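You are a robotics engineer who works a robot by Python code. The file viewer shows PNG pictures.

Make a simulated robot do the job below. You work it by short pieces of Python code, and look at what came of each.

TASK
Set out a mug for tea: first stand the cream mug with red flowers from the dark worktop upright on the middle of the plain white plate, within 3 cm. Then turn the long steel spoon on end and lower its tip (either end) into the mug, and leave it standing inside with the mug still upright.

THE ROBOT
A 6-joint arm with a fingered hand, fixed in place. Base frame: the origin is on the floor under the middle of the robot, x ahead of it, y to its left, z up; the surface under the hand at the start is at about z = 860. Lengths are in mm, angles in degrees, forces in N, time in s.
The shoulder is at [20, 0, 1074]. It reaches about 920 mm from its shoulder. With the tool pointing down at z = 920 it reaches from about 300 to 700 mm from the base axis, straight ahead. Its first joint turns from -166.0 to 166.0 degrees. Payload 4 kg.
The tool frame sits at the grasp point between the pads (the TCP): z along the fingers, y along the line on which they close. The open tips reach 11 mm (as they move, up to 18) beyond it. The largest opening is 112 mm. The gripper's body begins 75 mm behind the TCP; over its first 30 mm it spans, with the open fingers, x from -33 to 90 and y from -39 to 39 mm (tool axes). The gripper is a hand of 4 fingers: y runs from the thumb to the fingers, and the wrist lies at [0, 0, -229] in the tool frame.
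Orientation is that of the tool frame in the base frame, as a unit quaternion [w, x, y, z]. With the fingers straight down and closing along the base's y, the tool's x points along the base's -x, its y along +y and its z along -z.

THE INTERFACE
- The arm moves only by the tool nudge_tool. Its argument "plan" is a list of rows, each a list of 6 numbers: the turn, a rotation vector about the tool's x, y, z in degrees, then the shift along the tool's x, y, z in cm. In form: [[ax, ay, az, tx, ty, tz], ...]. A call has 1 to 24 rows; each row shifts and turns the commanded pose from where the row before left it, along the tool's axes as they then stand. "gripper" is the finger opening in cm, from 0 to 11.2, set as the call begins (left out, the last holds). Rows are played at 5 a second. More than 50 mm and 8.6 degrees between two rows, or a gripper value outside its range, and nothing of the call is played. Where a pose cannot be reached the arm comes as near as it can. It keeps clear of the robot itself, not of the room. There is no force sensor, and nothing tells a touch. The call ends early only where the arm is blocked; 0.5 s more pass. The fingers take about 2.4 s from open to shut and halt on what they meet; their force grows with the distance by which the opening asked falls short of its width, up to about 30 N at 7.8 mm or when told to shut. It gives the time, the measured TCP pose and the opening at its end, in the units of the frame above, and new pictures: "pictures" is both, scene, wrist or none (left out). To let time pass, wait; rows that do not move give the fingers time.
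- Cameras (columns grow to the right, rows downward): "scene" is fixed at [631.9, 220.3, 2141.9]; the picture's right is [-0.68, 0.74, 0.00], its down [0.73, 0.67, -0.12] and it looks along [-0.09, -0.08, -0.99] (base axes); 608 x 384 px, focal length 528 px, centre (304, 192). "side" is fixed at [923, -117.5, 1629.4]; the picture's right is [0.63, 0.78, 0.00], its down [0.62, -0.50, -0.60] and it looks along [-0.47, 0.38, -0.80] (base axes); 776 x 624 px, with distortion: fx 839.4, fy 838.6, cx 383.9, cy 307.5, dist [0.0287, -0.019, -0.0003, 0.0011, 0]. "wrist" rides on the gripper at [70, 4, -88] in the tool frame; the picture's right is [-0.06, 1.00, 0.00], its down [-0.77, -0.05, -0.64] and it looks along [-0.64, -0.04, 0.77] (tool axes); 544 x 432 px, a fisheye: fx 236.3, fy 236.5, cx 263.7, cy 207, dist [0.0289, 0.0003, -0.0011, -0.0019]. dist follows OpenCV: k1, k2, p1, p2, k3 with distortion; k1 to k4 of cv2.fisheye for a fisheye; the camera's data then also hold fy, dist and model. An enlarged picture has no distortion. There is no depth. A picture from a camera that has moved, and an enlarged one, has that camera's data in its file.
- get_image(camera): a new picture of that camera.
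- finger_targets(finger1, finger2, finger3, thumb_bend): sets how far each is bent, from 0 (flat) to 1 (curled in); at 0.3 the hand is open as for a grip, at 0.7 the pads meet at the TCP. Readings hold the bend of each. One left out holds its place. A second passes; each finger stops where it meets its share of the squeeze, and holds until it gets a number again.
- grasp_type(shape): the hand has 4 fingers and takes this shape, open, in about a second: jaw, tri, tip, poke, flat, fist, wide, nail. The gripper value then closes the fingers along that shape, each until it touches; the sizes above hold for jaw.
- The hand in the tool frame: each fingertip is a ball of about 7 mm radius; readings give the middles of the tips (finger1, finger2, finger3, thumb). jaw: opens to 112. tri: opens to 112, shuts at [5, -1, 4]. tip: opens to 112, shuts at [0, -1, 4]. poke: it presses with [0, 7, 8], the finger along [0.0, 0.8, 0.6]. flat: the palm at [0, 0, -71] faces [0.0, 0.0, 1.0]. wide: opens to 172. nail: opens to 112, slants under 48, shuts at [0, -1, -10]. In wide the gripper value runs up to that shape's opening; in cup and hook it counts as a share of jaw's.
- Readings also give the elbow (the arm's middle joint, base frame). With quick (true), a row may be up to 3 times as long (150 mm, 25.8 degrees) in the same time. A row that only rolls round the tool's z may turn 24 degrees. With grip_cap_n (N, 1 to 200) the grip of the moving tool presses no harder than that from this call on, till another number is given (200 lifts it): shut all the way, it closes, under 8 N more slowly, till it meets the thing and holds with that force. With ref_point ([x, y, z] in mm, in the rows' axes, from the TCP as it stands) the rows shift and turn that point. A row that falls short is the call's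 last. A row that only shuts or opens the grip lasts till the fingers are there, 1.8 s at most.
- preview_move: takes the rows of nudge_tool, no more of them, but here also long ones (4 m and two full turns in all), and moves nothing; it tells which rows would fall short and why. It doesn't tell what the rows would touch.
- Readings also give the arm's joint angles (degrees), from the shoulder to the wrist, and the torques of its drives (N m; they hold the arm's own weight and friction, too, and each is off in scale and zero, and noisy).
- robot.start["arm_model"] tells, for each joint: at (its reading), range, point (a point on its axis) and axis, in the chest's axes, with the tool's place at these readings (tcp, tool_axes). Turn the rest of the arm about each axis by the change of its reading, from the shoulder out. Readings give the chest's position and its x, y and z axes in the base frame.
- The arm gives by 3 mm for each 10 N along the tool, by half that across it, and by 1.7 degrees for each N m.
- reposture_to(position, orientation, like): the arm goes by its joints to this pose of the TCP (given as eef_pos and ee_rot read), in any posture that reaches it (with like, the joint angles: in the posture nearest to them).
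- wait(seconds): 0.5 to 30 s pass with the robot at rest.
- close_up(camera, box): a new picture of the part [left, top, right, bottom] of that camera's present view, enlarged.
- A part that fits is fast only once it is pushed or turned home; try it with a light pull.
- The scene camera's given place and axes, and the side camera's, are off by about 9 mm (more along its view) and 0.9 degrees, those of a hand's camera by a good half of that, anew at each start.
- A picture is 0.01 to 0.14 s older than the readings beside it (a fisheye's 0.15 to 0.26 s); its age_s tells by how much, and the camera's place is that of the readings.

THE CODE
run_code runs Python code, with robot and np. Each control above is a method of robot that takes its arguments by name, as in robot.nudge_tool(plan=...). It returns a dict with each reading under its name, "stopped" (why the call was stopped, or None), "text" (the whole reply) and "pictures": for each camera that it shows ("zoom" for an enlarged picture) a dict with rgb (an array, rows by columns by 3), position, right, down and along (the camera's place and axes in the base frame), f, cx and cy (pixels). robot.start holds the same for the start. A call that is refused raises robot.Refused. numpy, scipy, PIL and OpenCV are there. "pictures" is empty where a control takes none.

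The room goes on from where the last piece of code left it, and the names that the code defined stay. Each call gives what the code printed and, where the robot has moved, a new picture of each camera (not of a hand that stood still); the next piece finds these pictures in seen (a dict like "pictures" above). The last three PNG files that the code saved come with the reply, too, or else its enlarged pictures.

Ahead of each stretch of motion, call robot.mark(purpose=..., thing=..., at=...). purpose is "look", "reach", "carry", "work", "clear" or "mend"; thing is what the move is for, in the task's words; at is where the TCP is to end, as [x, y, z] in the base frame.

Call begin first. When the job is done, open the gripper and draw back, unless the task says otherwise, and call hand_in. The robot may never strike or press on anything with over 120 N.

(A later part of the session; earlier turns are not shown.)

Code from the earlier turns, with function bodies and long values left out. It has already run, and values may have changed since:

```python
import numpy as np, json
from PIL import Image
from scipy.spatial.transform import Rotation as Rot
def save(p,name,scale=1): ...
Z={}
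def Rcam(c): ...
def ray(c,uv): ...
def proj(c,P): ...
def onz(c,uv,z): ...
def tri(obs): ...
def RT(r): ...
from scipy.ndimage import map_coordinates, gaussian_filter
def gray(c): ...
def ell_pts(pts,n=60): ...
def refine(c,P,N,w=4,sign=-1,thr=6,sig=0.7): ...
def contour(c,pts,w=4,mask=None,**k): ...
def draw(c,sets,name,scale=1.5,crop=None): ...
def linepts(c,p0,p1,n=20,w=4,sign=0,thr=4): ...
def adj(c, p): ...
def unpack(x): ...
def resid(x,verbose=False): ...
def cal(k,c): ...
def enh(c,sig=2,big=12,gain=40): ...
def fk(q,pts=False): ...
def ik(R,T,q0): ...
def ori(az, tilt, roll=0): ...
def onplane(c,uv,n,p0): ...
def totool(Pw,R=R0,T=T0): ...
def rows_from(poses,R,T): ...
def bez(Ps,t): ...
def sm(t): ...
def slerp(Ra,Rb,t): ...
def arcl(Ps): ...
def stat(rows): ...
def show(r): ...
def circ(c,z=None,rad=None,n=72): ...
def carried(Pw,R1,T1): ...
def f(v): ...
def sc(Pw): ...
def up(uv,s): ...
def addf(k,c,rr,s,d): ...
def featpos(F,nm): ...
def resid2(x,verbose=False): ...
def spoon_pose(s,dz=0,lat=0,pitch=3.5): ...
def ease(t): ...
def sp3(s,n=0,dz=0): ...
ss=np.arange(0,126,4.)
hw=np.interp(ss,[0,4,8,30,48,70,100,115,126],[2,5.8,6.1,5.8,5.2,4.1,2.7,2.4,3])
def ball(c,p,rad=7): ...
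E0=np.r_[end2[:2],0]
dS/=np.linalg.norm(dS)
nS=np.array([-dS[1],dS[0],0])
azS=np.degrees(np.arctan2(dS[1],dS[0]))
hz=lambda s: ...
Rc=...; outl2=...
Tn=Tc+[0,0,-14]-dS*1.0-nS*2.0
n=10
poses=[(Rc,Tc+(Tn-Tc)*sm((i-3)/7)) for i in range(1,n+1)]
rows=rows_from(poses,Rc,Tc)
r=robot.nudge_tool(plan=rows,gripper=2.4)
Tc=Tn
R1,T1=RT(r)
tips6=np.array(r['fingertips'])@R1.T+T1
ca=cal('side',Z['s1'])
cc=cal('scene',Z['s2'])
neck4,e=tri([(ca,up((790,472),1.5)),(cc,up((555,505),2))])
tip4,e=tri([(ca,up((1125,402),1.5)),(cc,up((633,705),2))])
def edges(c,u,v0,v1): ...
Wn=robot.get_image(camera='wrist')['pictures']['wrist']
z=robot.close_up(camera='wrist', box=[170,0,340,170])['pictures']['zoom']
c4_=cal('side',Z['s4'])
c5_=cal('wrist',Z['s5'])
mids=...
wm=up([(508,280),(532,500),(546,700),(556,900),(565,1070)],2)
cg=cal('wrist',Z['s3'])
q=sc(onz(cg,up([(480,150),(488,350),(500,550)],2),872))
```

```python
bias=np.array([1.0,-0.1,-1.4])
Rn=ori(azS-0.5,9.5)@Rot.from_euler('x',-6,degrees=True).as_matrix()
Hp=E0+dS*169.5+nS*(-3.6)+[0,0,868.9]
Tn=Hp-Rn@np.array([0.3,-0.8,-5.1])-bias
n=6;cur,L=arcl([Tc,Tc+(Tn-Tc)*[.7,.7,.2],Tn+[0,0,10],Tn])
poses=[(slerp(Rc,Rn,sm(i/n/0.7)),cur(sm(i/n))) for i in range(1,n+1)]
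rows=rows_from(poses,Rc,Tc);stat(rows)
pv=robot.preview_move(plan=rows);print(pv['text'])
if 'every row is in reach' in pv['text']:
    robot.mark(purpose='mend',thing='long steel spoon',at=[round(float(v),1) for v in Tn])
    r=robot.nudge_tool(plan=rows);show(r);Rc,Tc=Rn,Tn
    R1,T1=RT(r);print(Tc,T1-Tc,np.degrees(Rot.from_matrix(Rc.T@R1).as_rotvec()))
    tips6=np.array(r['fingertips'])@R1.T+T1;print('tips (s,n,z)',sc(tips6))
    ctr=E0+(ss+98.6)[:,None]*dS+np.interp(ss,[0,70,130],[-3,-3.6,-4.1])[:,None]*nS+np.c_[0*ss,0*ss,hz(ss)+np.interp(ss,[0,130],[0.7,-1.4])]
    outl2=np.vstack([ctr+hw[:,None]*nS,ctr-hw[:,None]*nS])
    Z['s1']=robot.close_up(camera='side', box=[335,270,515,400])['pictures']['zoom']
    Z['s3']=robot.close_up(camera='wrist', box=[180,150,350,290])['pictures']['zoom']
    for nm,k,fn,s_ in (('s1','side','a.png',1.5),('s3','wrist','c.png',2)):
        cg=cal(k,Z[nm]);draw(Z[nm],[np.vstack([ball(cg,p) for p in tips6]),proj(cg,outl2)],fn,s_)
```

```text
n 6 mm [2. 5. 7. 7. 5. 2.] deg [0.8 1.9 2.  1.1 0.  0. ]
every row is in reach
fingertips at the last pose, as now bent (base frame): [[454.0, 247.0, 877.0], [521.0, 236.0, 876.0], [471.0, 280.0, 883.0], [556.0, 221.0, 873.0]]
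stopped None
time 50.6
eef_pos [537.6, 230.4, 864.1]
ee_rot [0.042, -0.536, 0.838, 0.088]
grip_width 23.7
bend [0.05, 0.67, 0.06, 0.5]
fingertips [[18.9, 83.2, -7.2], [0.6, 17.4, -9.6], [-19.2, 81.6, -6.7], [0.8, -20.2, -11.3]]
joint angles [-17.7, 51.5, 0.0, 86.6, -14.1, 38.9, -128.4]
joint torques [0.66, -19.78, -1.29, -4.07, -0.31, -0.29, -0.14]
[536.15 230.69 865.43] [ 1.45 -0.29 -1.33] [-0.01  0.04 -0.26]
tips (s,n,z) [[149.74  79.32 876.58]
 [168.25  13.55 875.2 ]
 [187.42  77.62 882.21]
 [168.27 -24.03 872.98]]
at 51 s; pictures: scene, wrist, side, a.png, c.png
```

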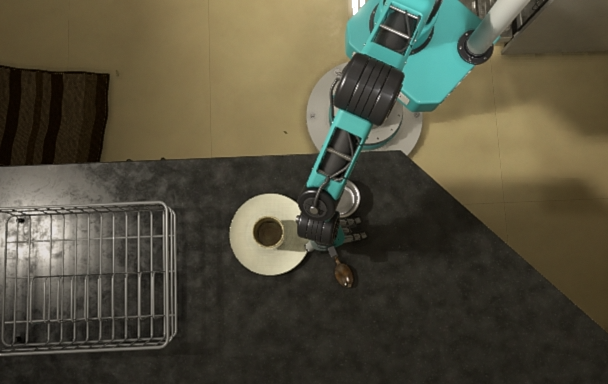

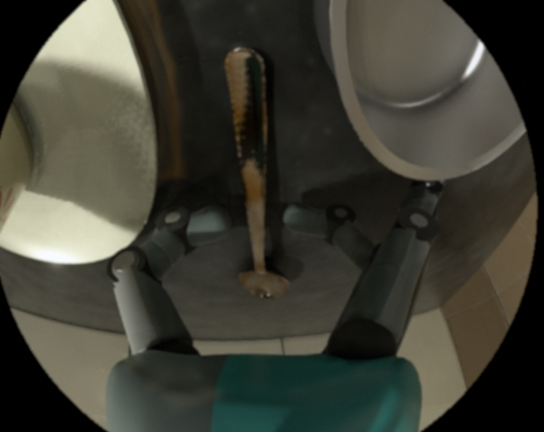

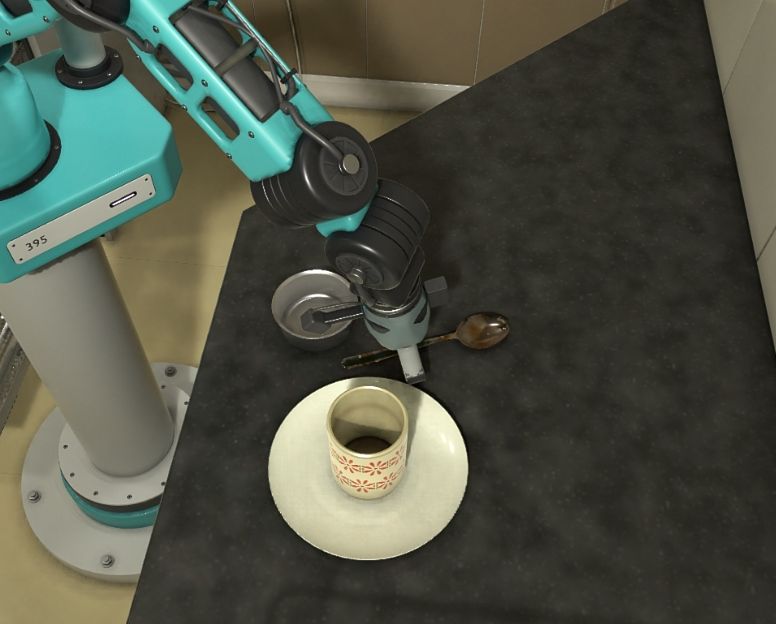

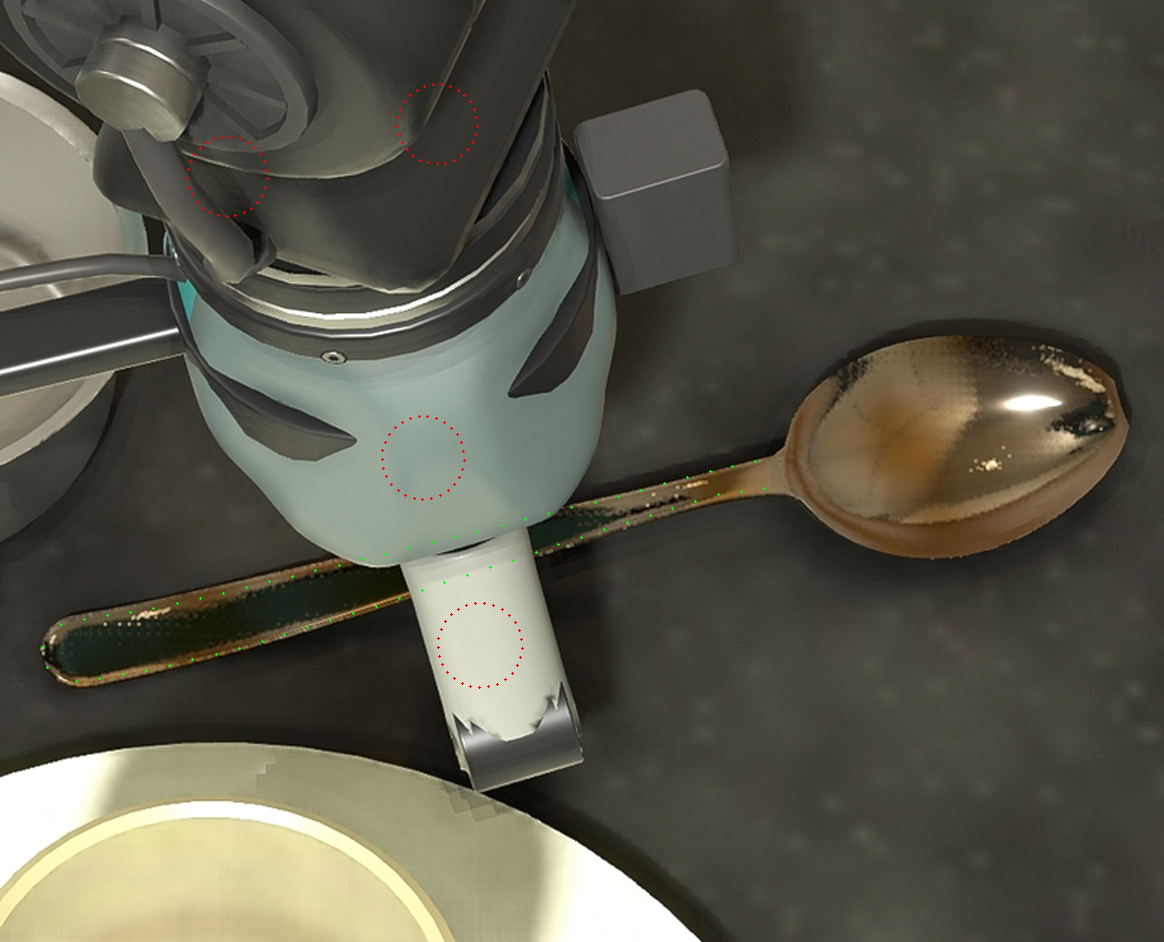

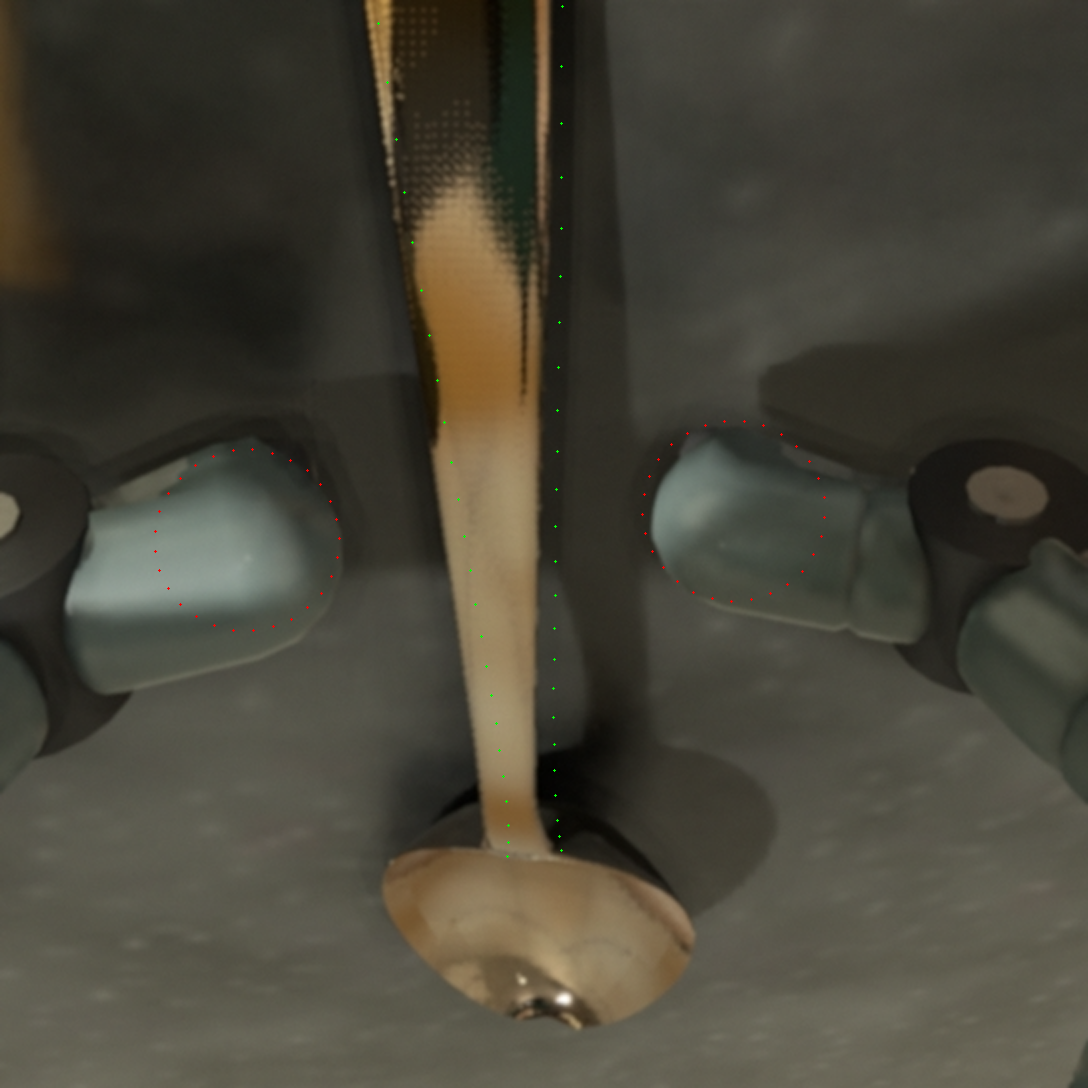

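```python
robot.mark(purpose='mend',thing='long steel spoon',at=[round(float(v),1) for v in Tc])
r=robot.nudge_tool(plan=[[0]*6]*2,gripper=0,grip_cap_n=6);show(r)
R1,T1=RT(r);r_h=r;print(T1-Tc)
tips6=np.array(r['fingertips'])@R1.T+T1;print('tips (s,n,z)',sc(tips6))
Z['s1']=robot.close_up(camera='side', box=[335,270,515,400])['pictures']['zoom']
Z['s3']=robot.close_up(camera='wrist', box=[205,175,315,305])['pictures']['zoom']
for nm,k,fn,s_ in (('s1','side','a.png',1.5),('s3','wrist','c.png',2)):
    cg=cal(k,Z[nm]);draw(Z[nm],[np.vstack([ball(cg,p) for p in tips6]),proj(cg,outl2)],fn,s_)
```

```text
stopped None
time 52.5
eef_pos [537.7, 230.4, 863.9]
ee_rot [0.043, -0.536, 0.838, 0.087]
grip_width 2.7
bend [0.1, 0.75, 0.12, 0.91]
fingertips [[19.0, 78.7, -3.6], [-0.2, 5.6, -9.9], [-18.5, 77.1, -4.0], [-1.1, -12.8, -11.1]]
joint angles [-17.7, 51.5, 0.0, 86.6, -14.1, 38.8, -128.4]
joint torques [0.93, -19.51, -1.29, -4.03, -0.28, -0.22, -0.09]
[ 1.55 -0.29 -1.53]
tips (s,n,z) [[150.35  75.15 872.14]
 [169.18   1.72 874.21]
 [187.28  73.38 878.58]
 [170.11 -16.72 873.7 ]]
at 52 s; pictures: scene, wrist, side, a.png, c.png
```

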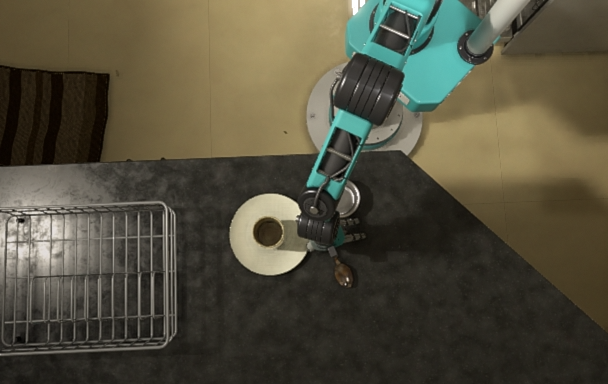

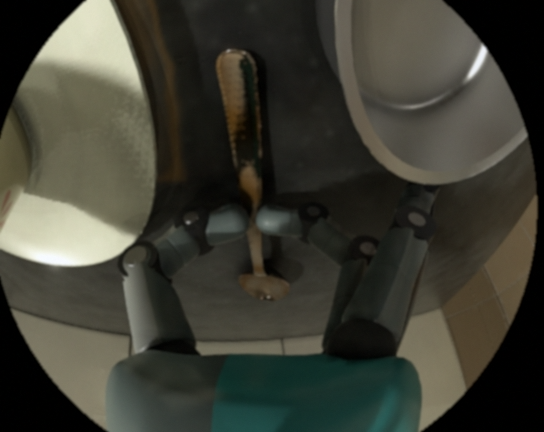

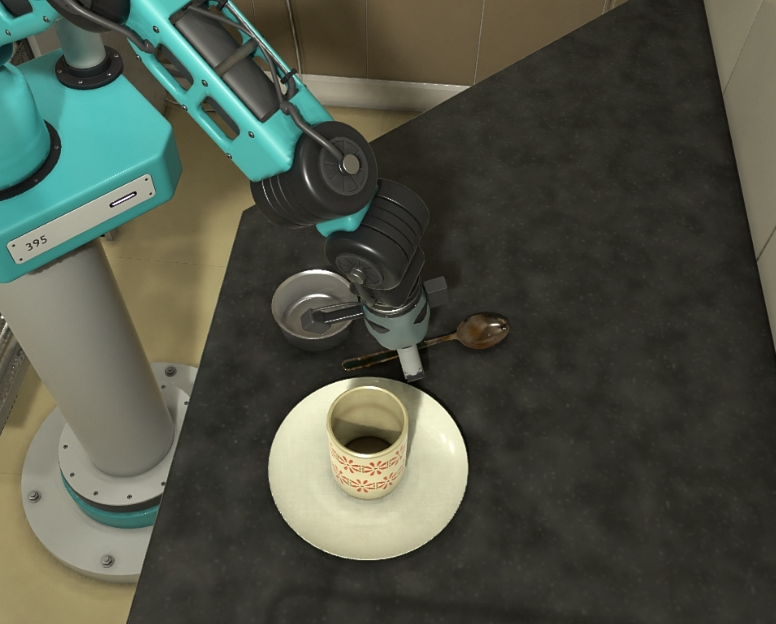

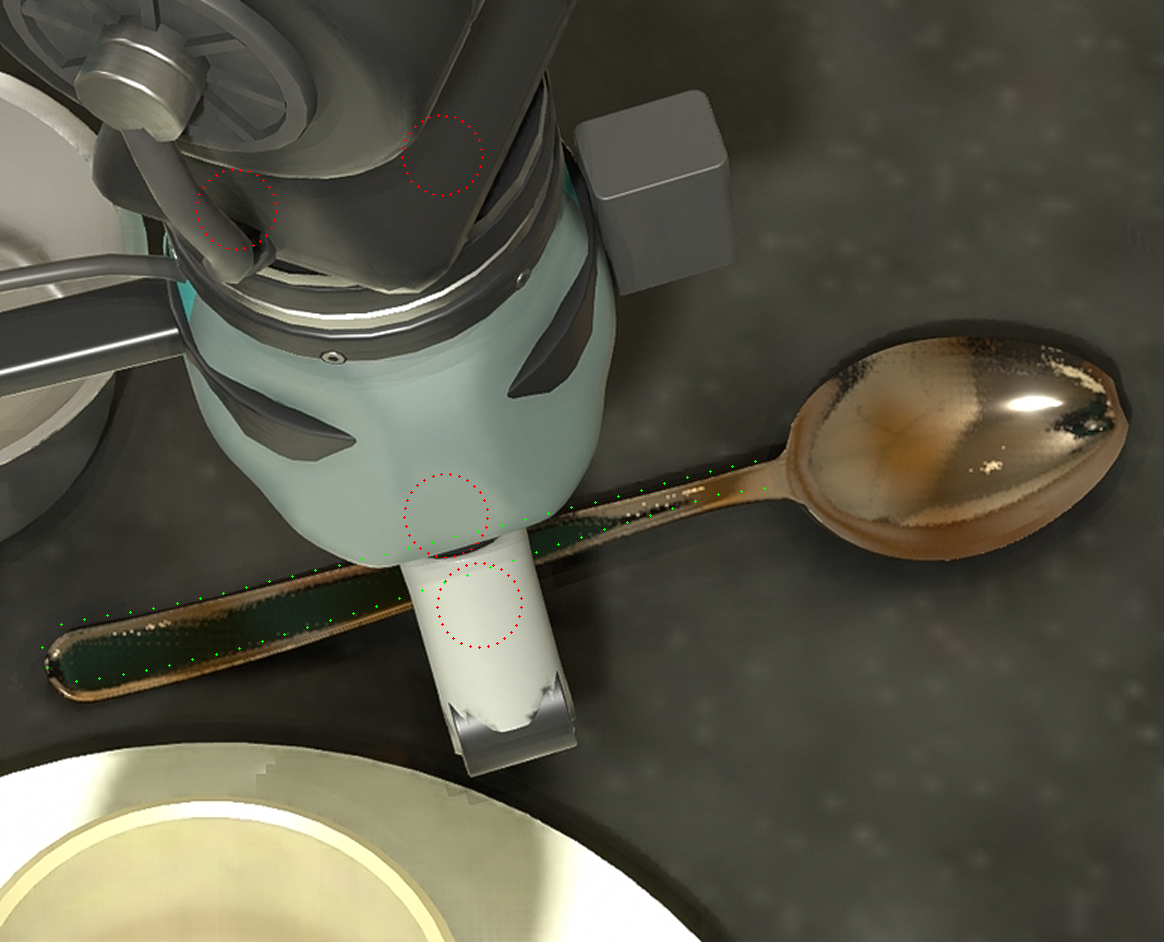

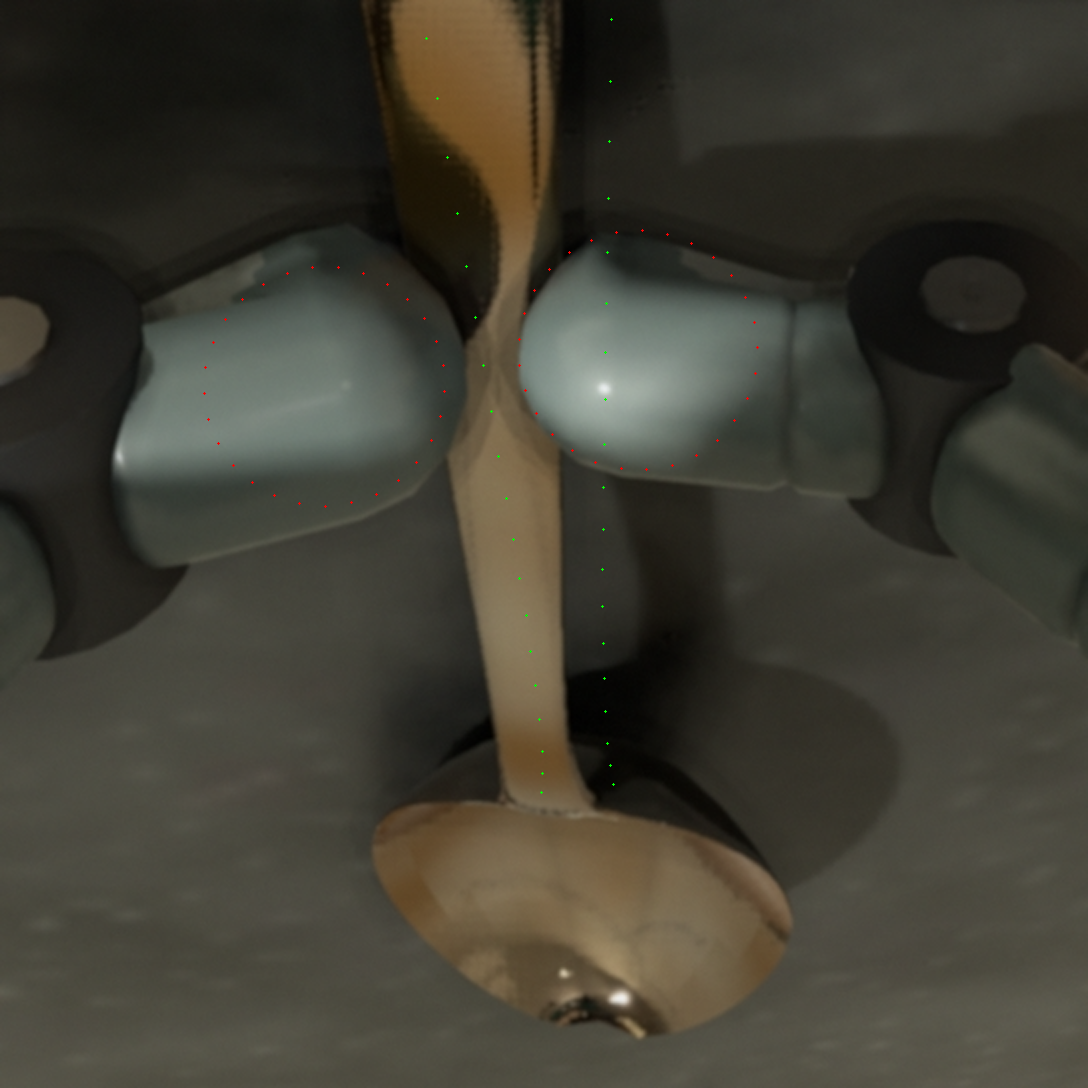

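```python
r=robot.wait(seconds=0.5);show(r)
R1,T1=RT(r);print(T1-Tc)
Z['s3b']=robot.close_up(camera='wrist', box=[205,175,315,305])['pictures']['zoom']
im=Z['s3b']['rgb'].astype(float);im=np.clip((im/255)**0.55*300,0,255).astype(np.uint8)
save(im,'c.png',2)
print(np.abs(Z['s3b']['rgb'].astype(float)-Z['s3']['rgb']).mean())
```

```text
stopped None
time 53.0
eef_pos [537.7, 230.4, 864.0]
ee_rot [0.043, -0.536, 0.838, 0.087]
grip_width 2.2
bend [0.11, 0.75, 0.19, 0.91]
fingertips [[19.5, 78.0, -4.0], [-0.2, 5.6, -9.9], [-19.2, 72.4, -1.0], [-1.1, -12.8, -11.1]]
joint angles [-17.7, 51.5, 0.0, 86.6, -14.1, 38.8, -128.4]
joint torques [1.02, -19.33, -1.3, -4.01, -0.27, -0.24, -0.09]
[ 1.55 -0.29 -1.43]
7.143448808751442
at 53 s; pictures: scene, wrist, side, c.png
```

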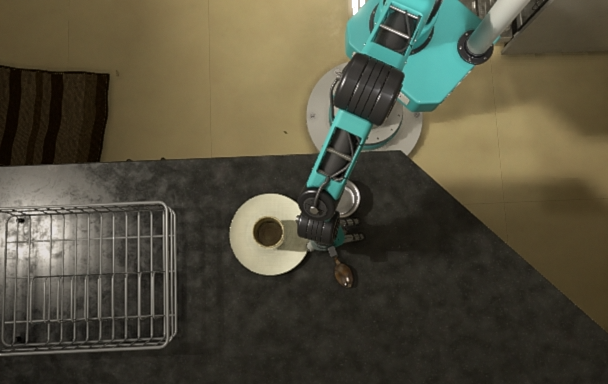

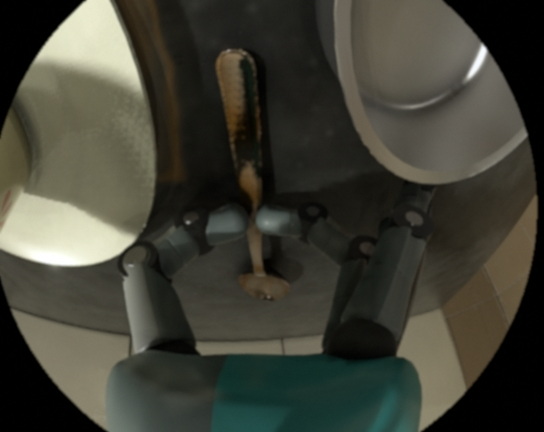

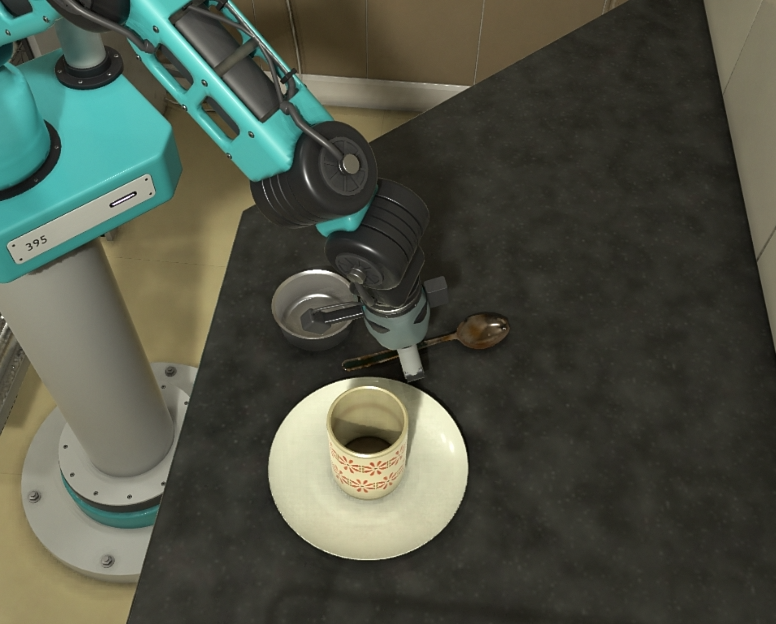

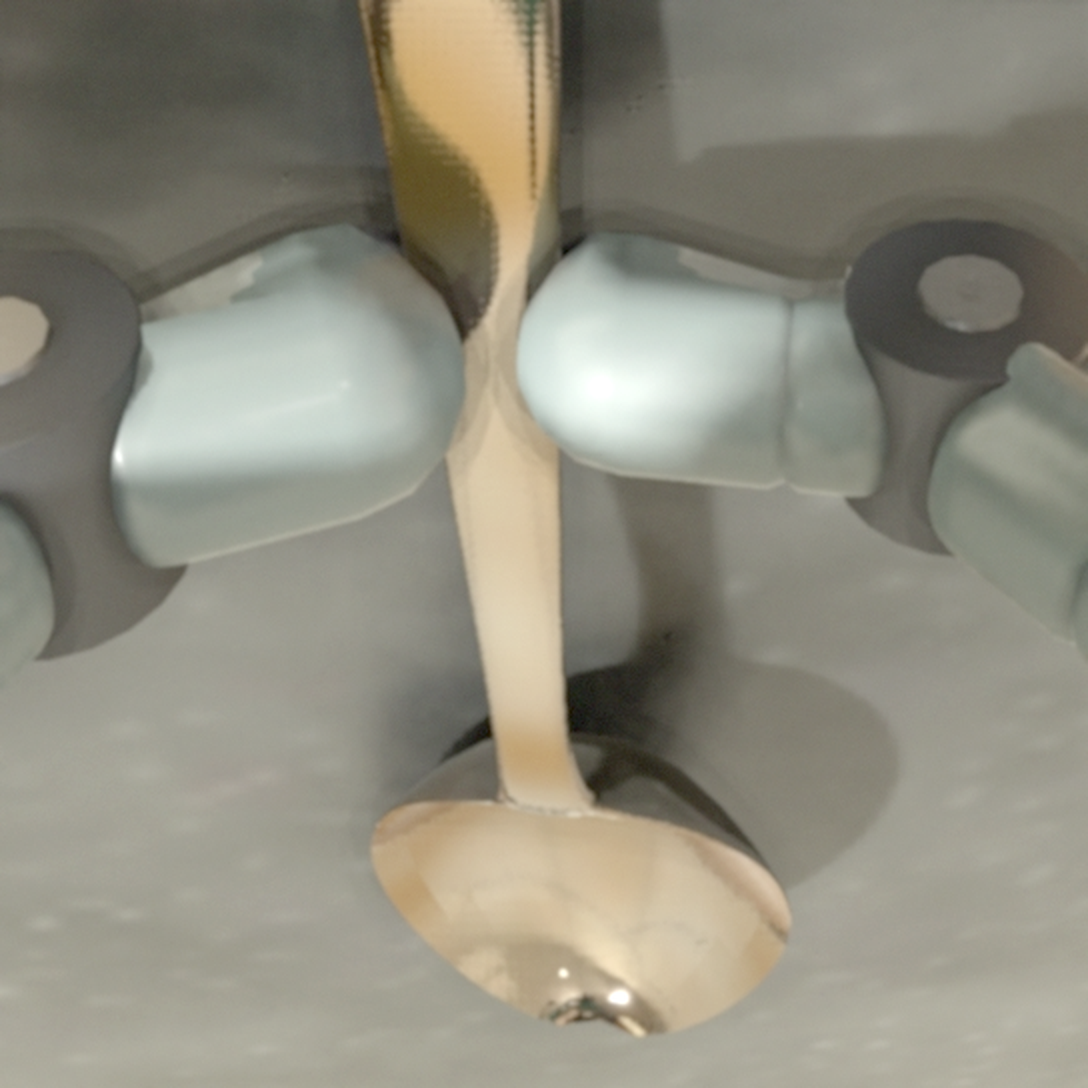

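```python
Rm,Tm=Rc,Tc+bias
Tn=Tc+[0,0,20]
poses=[(Rc,Tc+(Tn-Tc)*s_) for s_ in (0.12,0.4,0.75,1)]
rows=rows_from(poses,Rc,Tc)
robot.mark(purpose='carry',thing='long steel spoon',at=[round(float(v),1) for v in Tn])
r=robot.nudge_tool(plan=rows);Tc=Tn;show(r)
R1,T1=RT(r);print(T1-Tc)
Z['s1']=robot.close_up(camera='side', box=[335,260,515,390])['pictures']['zoom'];save(Z['s1'],'a.png',1.5)
Z['s3c']=robot.close_up(camera='wrist', box=[205,175,315,305])['pictures']['zoom']
def bright(c): return np.clip((c['rgb']/255.)**0.6*290,0,255).astype(np.uint8)
save(bright(Z['s3c']),'c.png',2)
```

```text
stopped None
time 54.3
eef_pos [536.6, 230.0, 885.1]
ee_rot [0.043, -0.536, 0.838, 0.087]
grip_width 2.1
bend [0.11, 0.75, 0.2, 0.91]
fingertips [[19.5, 78.0, -4.0], [-0.2, 5.6, -9.9], [-18.6, 72.0, 0.7], [-1.1, -12.8, -11.1]]
joint angles [-17.6, 49.5, 0.0, 86.5, -14.5, 40.9, -127.8]
joint torques [0.74, -19.36, -1.27, -4.84, -0.47, -0.14, -0.06]
[ 0.45 -0.69 -0.33]
at 54 s; pictures: scene, wrist, side, a.png, c.png
```

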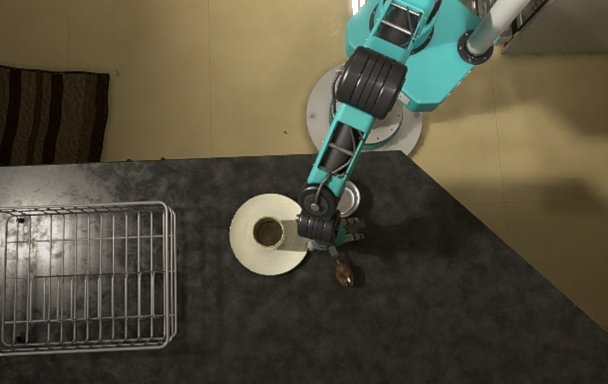

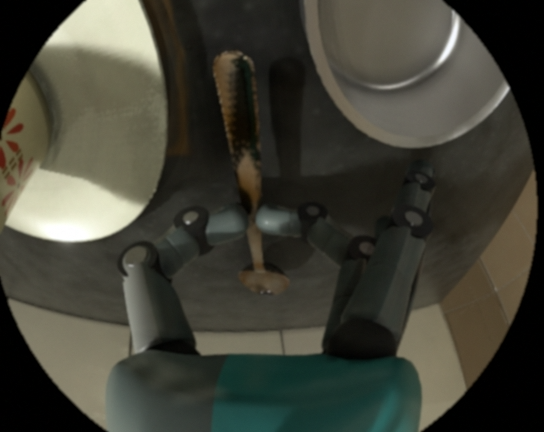

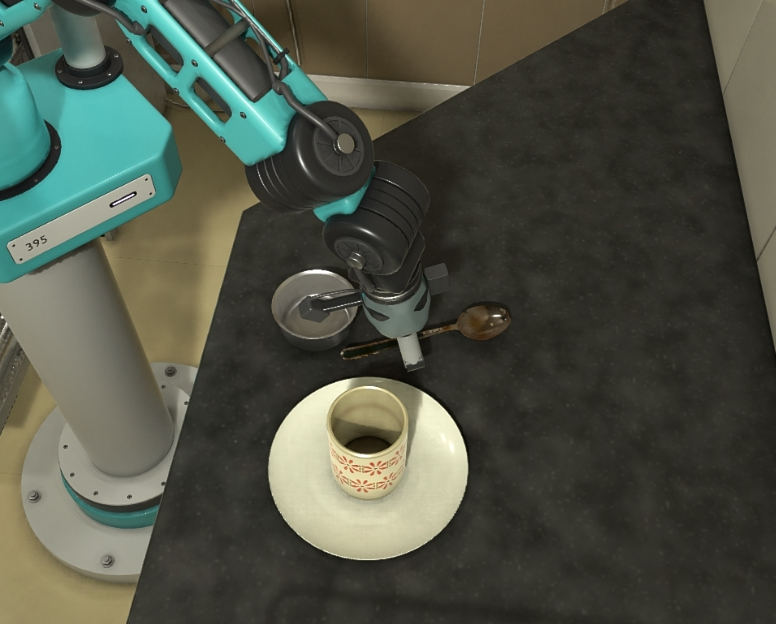

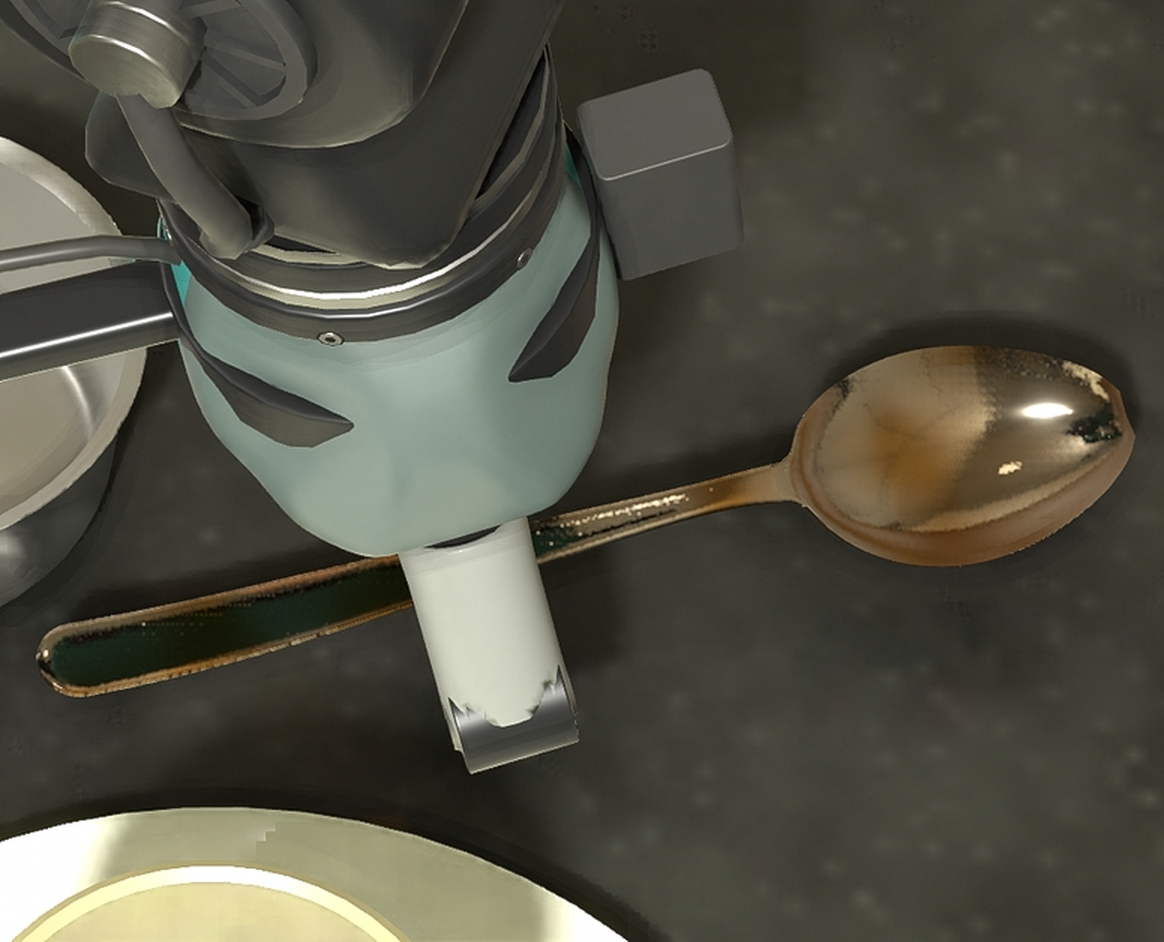

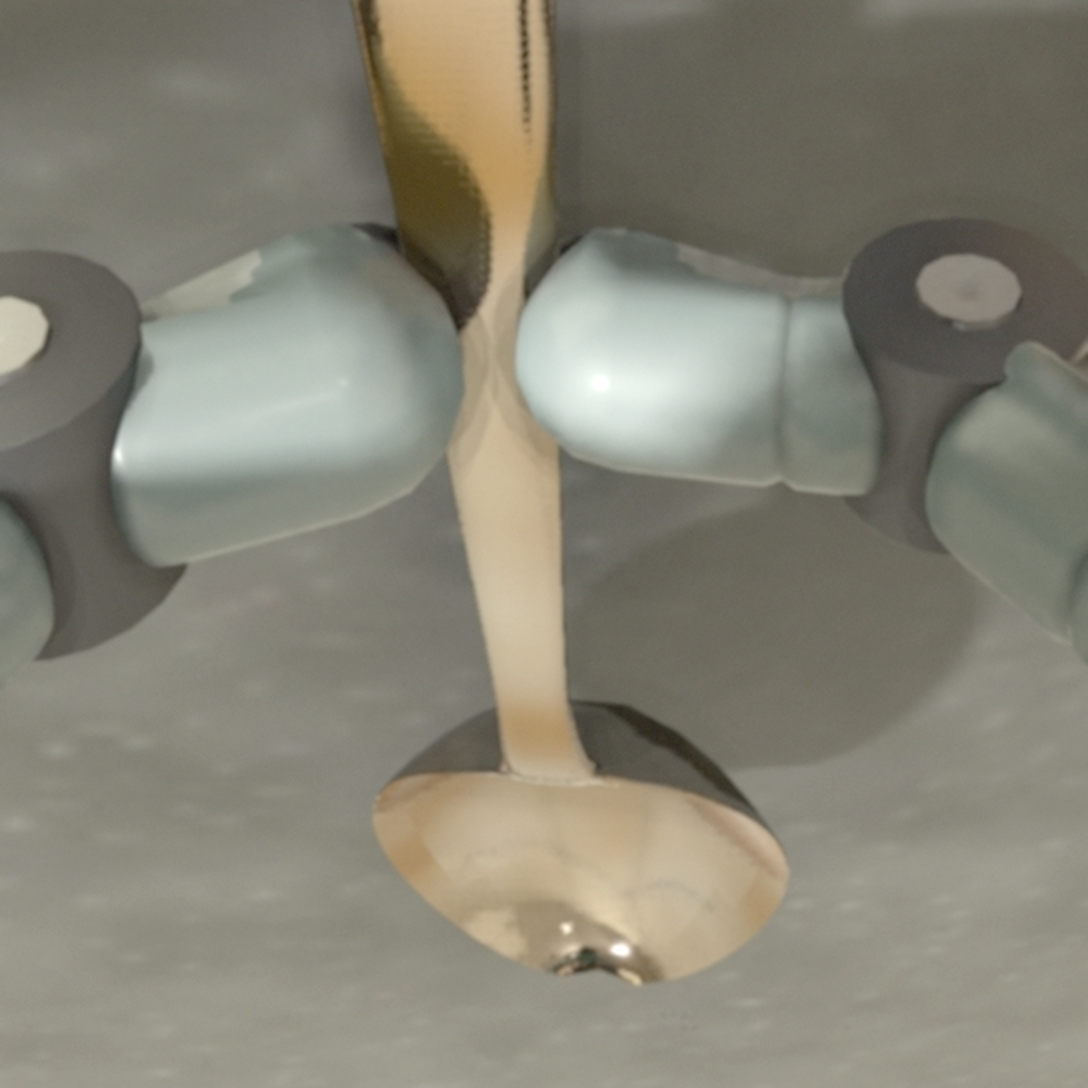

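```python
Z['s2']=robot.close_up(camera='scene', box=[285,205,405,295])['pictures']['zoom'];save(Z['s2'],'a.png',2)
z=robot.close_up(camera='wrist', box=[205,175,315,305])['pictures']['zoom'];save(bright(z),'c.png',2)
Z['m1']=robot.close_up(camera='side', box=[300,372,440,505])['pictures']['zoom']
Z['m2']=robot.close_up(camera='scene', box=[220,200,321,264])['pictures']['zoom']
guess=np.array([621.9,110.6,959.5,36.8])
a=draw(Z['m1'],[proj(cal('side',Z['m1']),circ(guess)),proj(cal('side',Z['m1']),circ(guess,rad=33.25))],None,768/628)
b=draw(Z['m2'],[proj(cal('scene',Z['m2']),circ(guess)),proj(cal('scene',Z['m2']),circ(guess,rad=33.25))],None,2,crop=(120,0,480,384))
Image.fromarray(np.hstack([a[:766],b[:766]])).save('b.png')
```

```text
at 54 s; pictures: a.png, c.png, b.png
```

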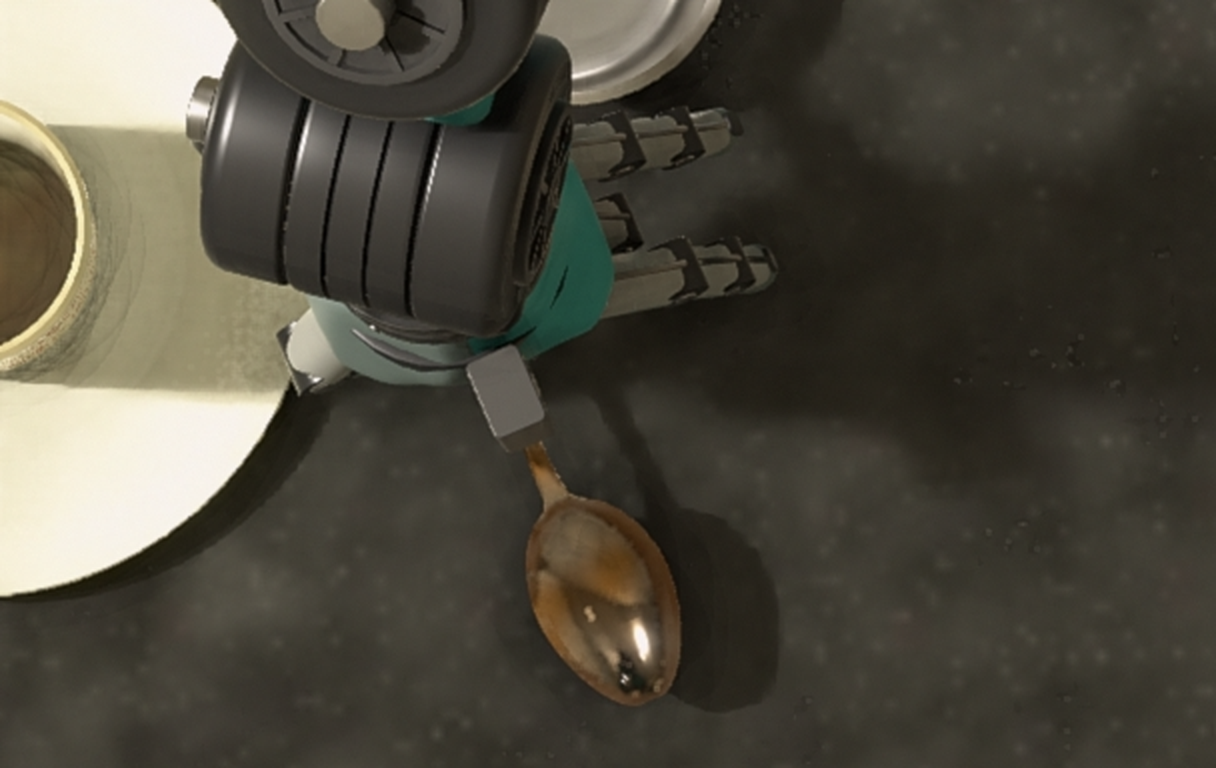

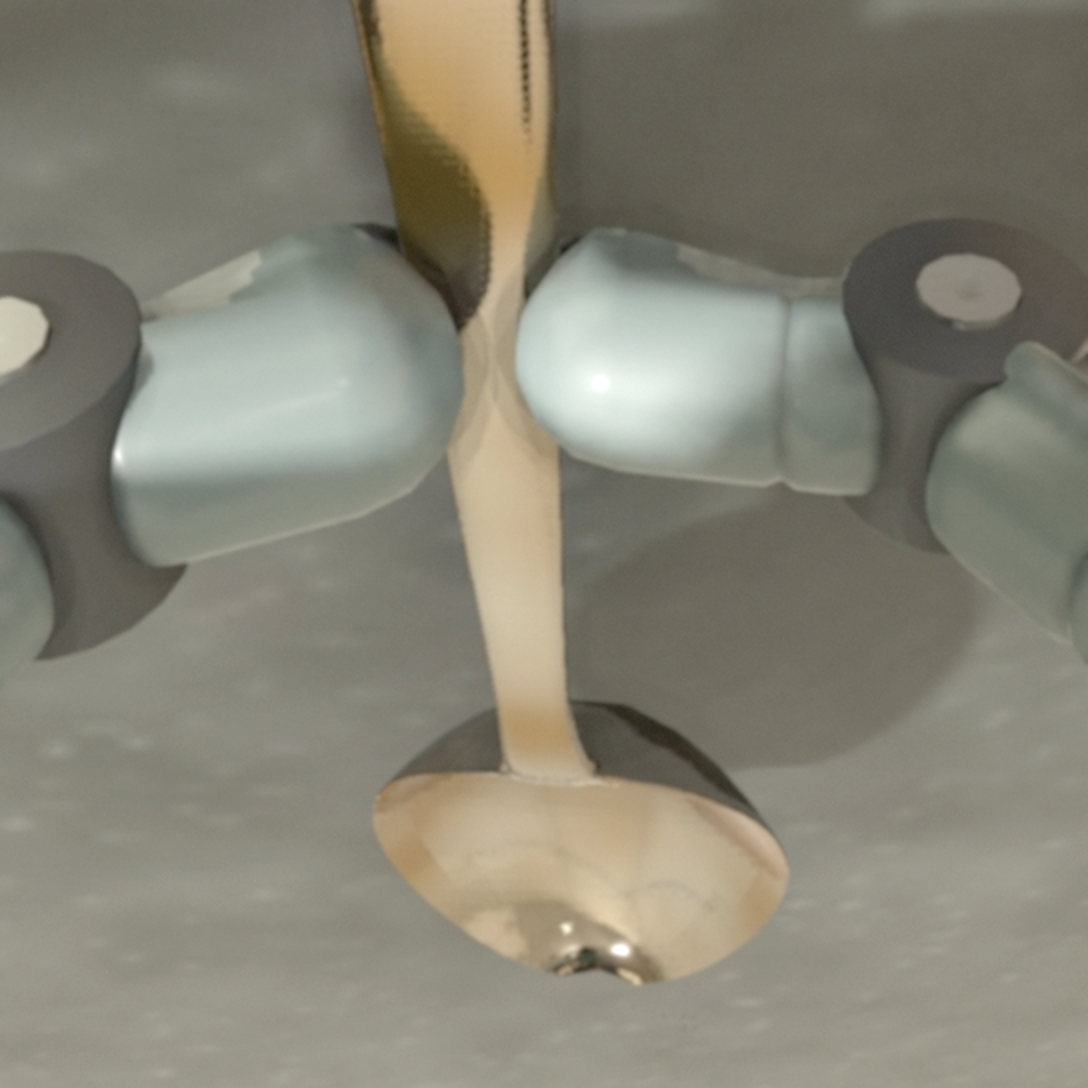

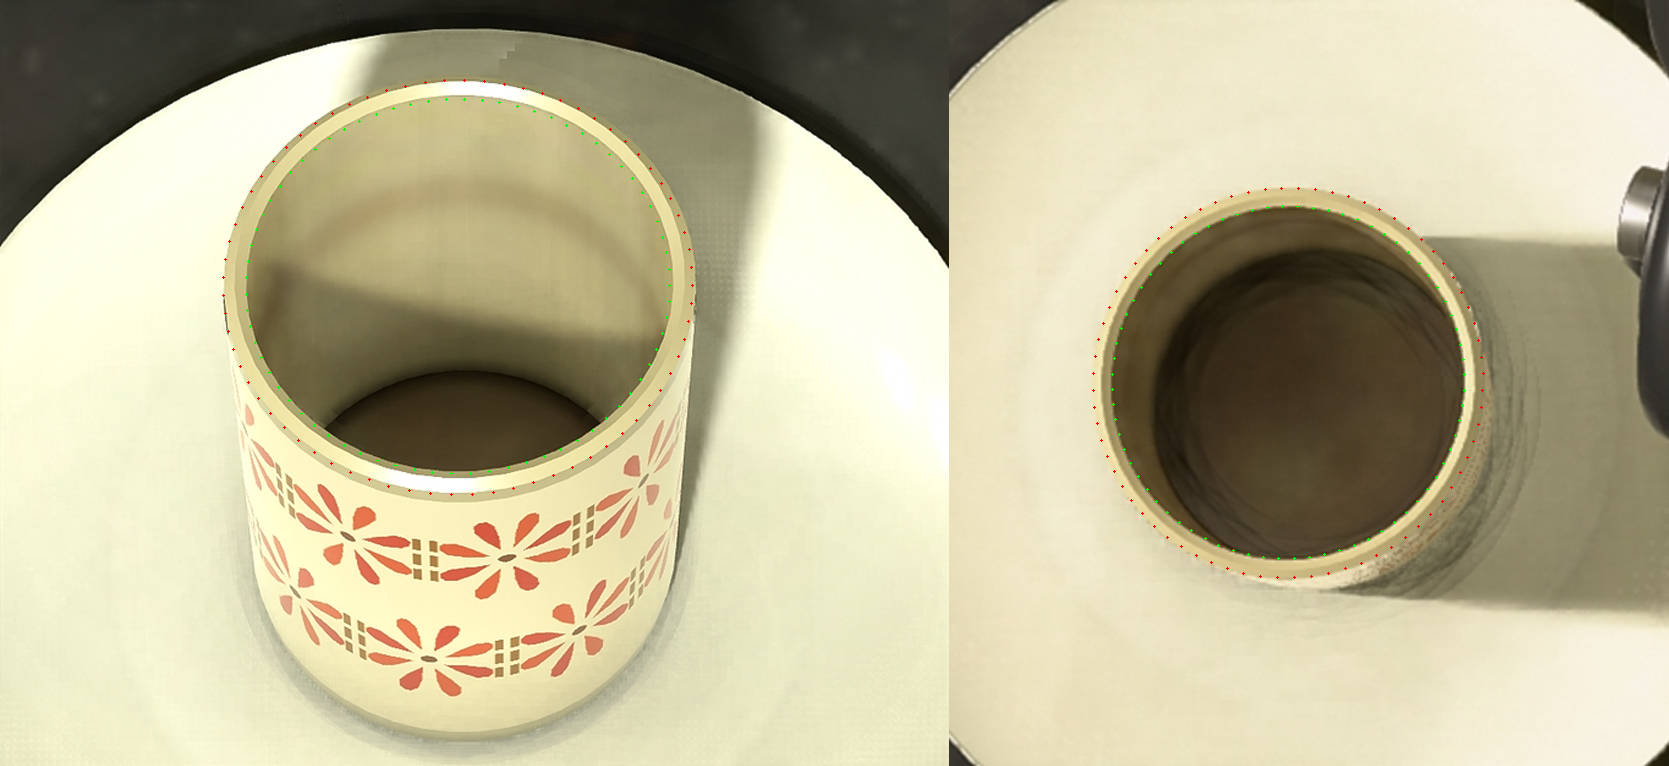

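```python
ca=cal('side',Z['s1']);cc=cal('scene',Z['s2'])
tipw,e=tri([(ca,up((1131,412),1.5)),(cc,up((638,704),2))]);neckw,e2=tri([(ca,up((795,480),1.5)),(cc,up((556,504),2))])
tip_t=Rc.T@(tipw-(Tc+bias));neck_t=Rc.T@(neckw-(Tc+bias));print('tip',tip_t,e,'neck',neck_t,e2)
mugc=np.array([621.9,110.6]);ZR=959.7;ZF=869.3
azf=11.;th=81.
def Rpar(azd,tilt,rx): return ori(azd,tilt)@Rot.from_euler('x',rx,degrees=True).as_matrix()
Rf=Rpar(azf-180,-th,0)
Tf=np.r_[mugc+[-4,-0.7],ZR+22]-Rf@tip_t-bias
print('Tf',Tf)
def trap(t,a=0.22):
    t=np.clip(t,0,1);v=1/(1-a)
    return v*t*t/(2*a) if t<a else (1-v*(1-t)**2/(2*a) if t>1-a else v*(t-a/2))
cur,L=arcl([Tc,Tc+[0,10,150],Tf+[-25,60,5],Tf]);n=24
poses=[]
for i in range(1,n+1):
    t=i/n;u=trap((t-0.04)/0.96)
    azd=(azS-0.5)+u*(azf-180-(azS-0.5));tilt=9.5+(-th-9.5)*sm((t-0.2)/0.8)
    poses.append((Rpar(azd,tilt,-6*(1-sm(t*1.5))),cur(1-(1-sm(t))**1.5)))
rows=rows_from(poses,Rc,Tc);stat(rows)
q=r['joint angles']
for R_,T_ in poses:
    q,e=ik(R_,T_,q);tp=R_@tip_t+T_;print(T_.round(),'tip',tp.round(),'d',np.hypot(*(tp[:2]-mugc)).round(),q.round(),round(e,1))
try:
    pv=robot.preview_move(plan=rows);print(pv['text'])
except Exception as ex: print(ex)
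```

```text
tip [-115.9    -2.87    9.79] [0.3, 0.3] neck [-57.56  -2.12   0.42] [0.2, 0.2]
Tf [ 625.75  108.8  1099.11]
n 24 mm [ 2.  6. 10. 13. 16. 18. 20. 21. 21. 21. 21. 20. 19. 17. 16. 14. 11.  9.
  7.  5.  3.  2.  1.  0.] deg [ 0.1  1.4  4.   6.6  9.2 11.8 13.3 13.5 13.7 14.  14.2 14.4 14.5 14.6
 14.7 14.7 14.6 14.4 14.2 12.6  9.9  7.2  4.3  1.5]
[536. 231. 888.] tip [588. 335. 897.] d 227.0 [ -18.   49.    0.   87.  -15.   41. -127.] 0.0
[536. 231. 894.] tip [590. 334. 903.] d 225.0 [ -18.   48.    0.   87.  -14.   41. -126.] 0.0
[536. 232. 904.] tip [598. 330. 913.] d 221.0 [ -18.   47.    0.   88.  -14.   41. -122.] 0.0
[537. 232. 917.] tip [609. 323. 927.] d 212.0 [ -19.   45.    0.   88.  -13.   41. -116.] 0.0
[539. 231. 933.] tip [624. 309. 943.] d 199.0 [ -19.   43.    0.   89.  -11.   40. -107.] 0.0
[541. 230. 951.] tip [640. 289. 959.] d 179.0 [-20.  41.   0.  89.  -8.  42. -96.] 0.0
[544. 227. 971.] tip [655. 262. 973.] d 155.0 [-21.  41.   0.  86.  -5.  47. -84.] 0.0
[549. 222. 990.] tip [664. 232. 986.] d 129.0 [-21.  41.   0.  80.  -4.  55. -71.] 0.0
[ 554.  216. 1010.] tip [669. 200. 997.] d 101.0 [-20.  43.   0.  73.  -7.  64. -57.] 0.0
[ 561.  209. 1029.] tip [ 667.  167. 1005.] d 72.0 [-16.  46.   0.  64. -20.  74. -34.] 0.0
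[ 569.  199. 1046.] tip [ 661.  136. 1010.] d 47.0 [-10.  51.   0.  52. -55.  79.   8.] 12.1
[ 577.  189. 1060.] tip [ 649.  110. 1013.] d 27.0 [ -6.  52.   0.  51. -69.  74.  29.] 31.8
[ 586.  177. 1073.] tip [ 635.   90. 1013.] d 24.0 [ -1.  54.   0.  47. -82.  66.  50.] 39.0
[ 594.  165. 1082.] tip [ 620.   77. 1011.] d 34.0 [  3.  54.   0.  47. -84.  58.  61.] 32.8
[ 602.  154. 1089.] tip [ 606.   71. 1007.] d 42.0 [  7.  54.   0.  47. -84.  50.  69.] 15.1
[ 608.  143. 1094.] tip [ 595.   72. 1003.] d 47.0 [ 10.  49.   0.  62. -73.  40.  62.] 0.0
[ 614.  133. 1097.] tip [589.  78. 998.] d 46.0 [ 12.  42.   0.  81. -62.  25.  54.] 0.0
[ 618.  125. 1099.] tip [588.  86. 993.] d 42.0 [ 12.  36.   0.  96. -54.   9.  51.] 0.0
[ 621.  119. 1099.] tip [591.  95. 990.] d 35.0 [ 10.  33.   0. 108. -48.  -9.  51.] 0.0
[ 623.  114. 1099.] tip [597. 102. 987.] d 26.0 [  7.  31.   0. 116. -41. -26.  55.] 0.0
[ 625.  111. 1099.] tip [605. 106. 985.] d 18.0 [  2.  30.   0. 121. -32. -40.  62.] 0.0
[ 625.  110. 1099.] tip [611. 108. 984.] d 11.0 [ -3.  30.   0. 123. -20. -49.  72.] 0.0
[ 626.  109. 1099.] tip [615. 110. 983.] d 7.0 [ -7.  30.   0. 124.  -8. -54.  82.] 0.0
[ 626.  109. 1099.] tip [617. 110. 983.] d 5.0 [ -9.  30.   0. 125.  -3. -56.  87.] 0.0
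would fall short: row 11, 12, 13, 14, 15, 16, 17, 18 (row 11: the arm can't take that pose from this posture; short by 10.0 mm and 7.0 degrees; another posture of the arm reaches the last pose)
fingertips at the last pose, as now bent (base frame): [[641.0, 32.0, 1118.0], [618.0, 101.0, 1100.0], [638.0, 38.0, 1080.0], [614.0, 119.0, 1100.0]]
at 54 s; pictures: scene, wrist, side
```

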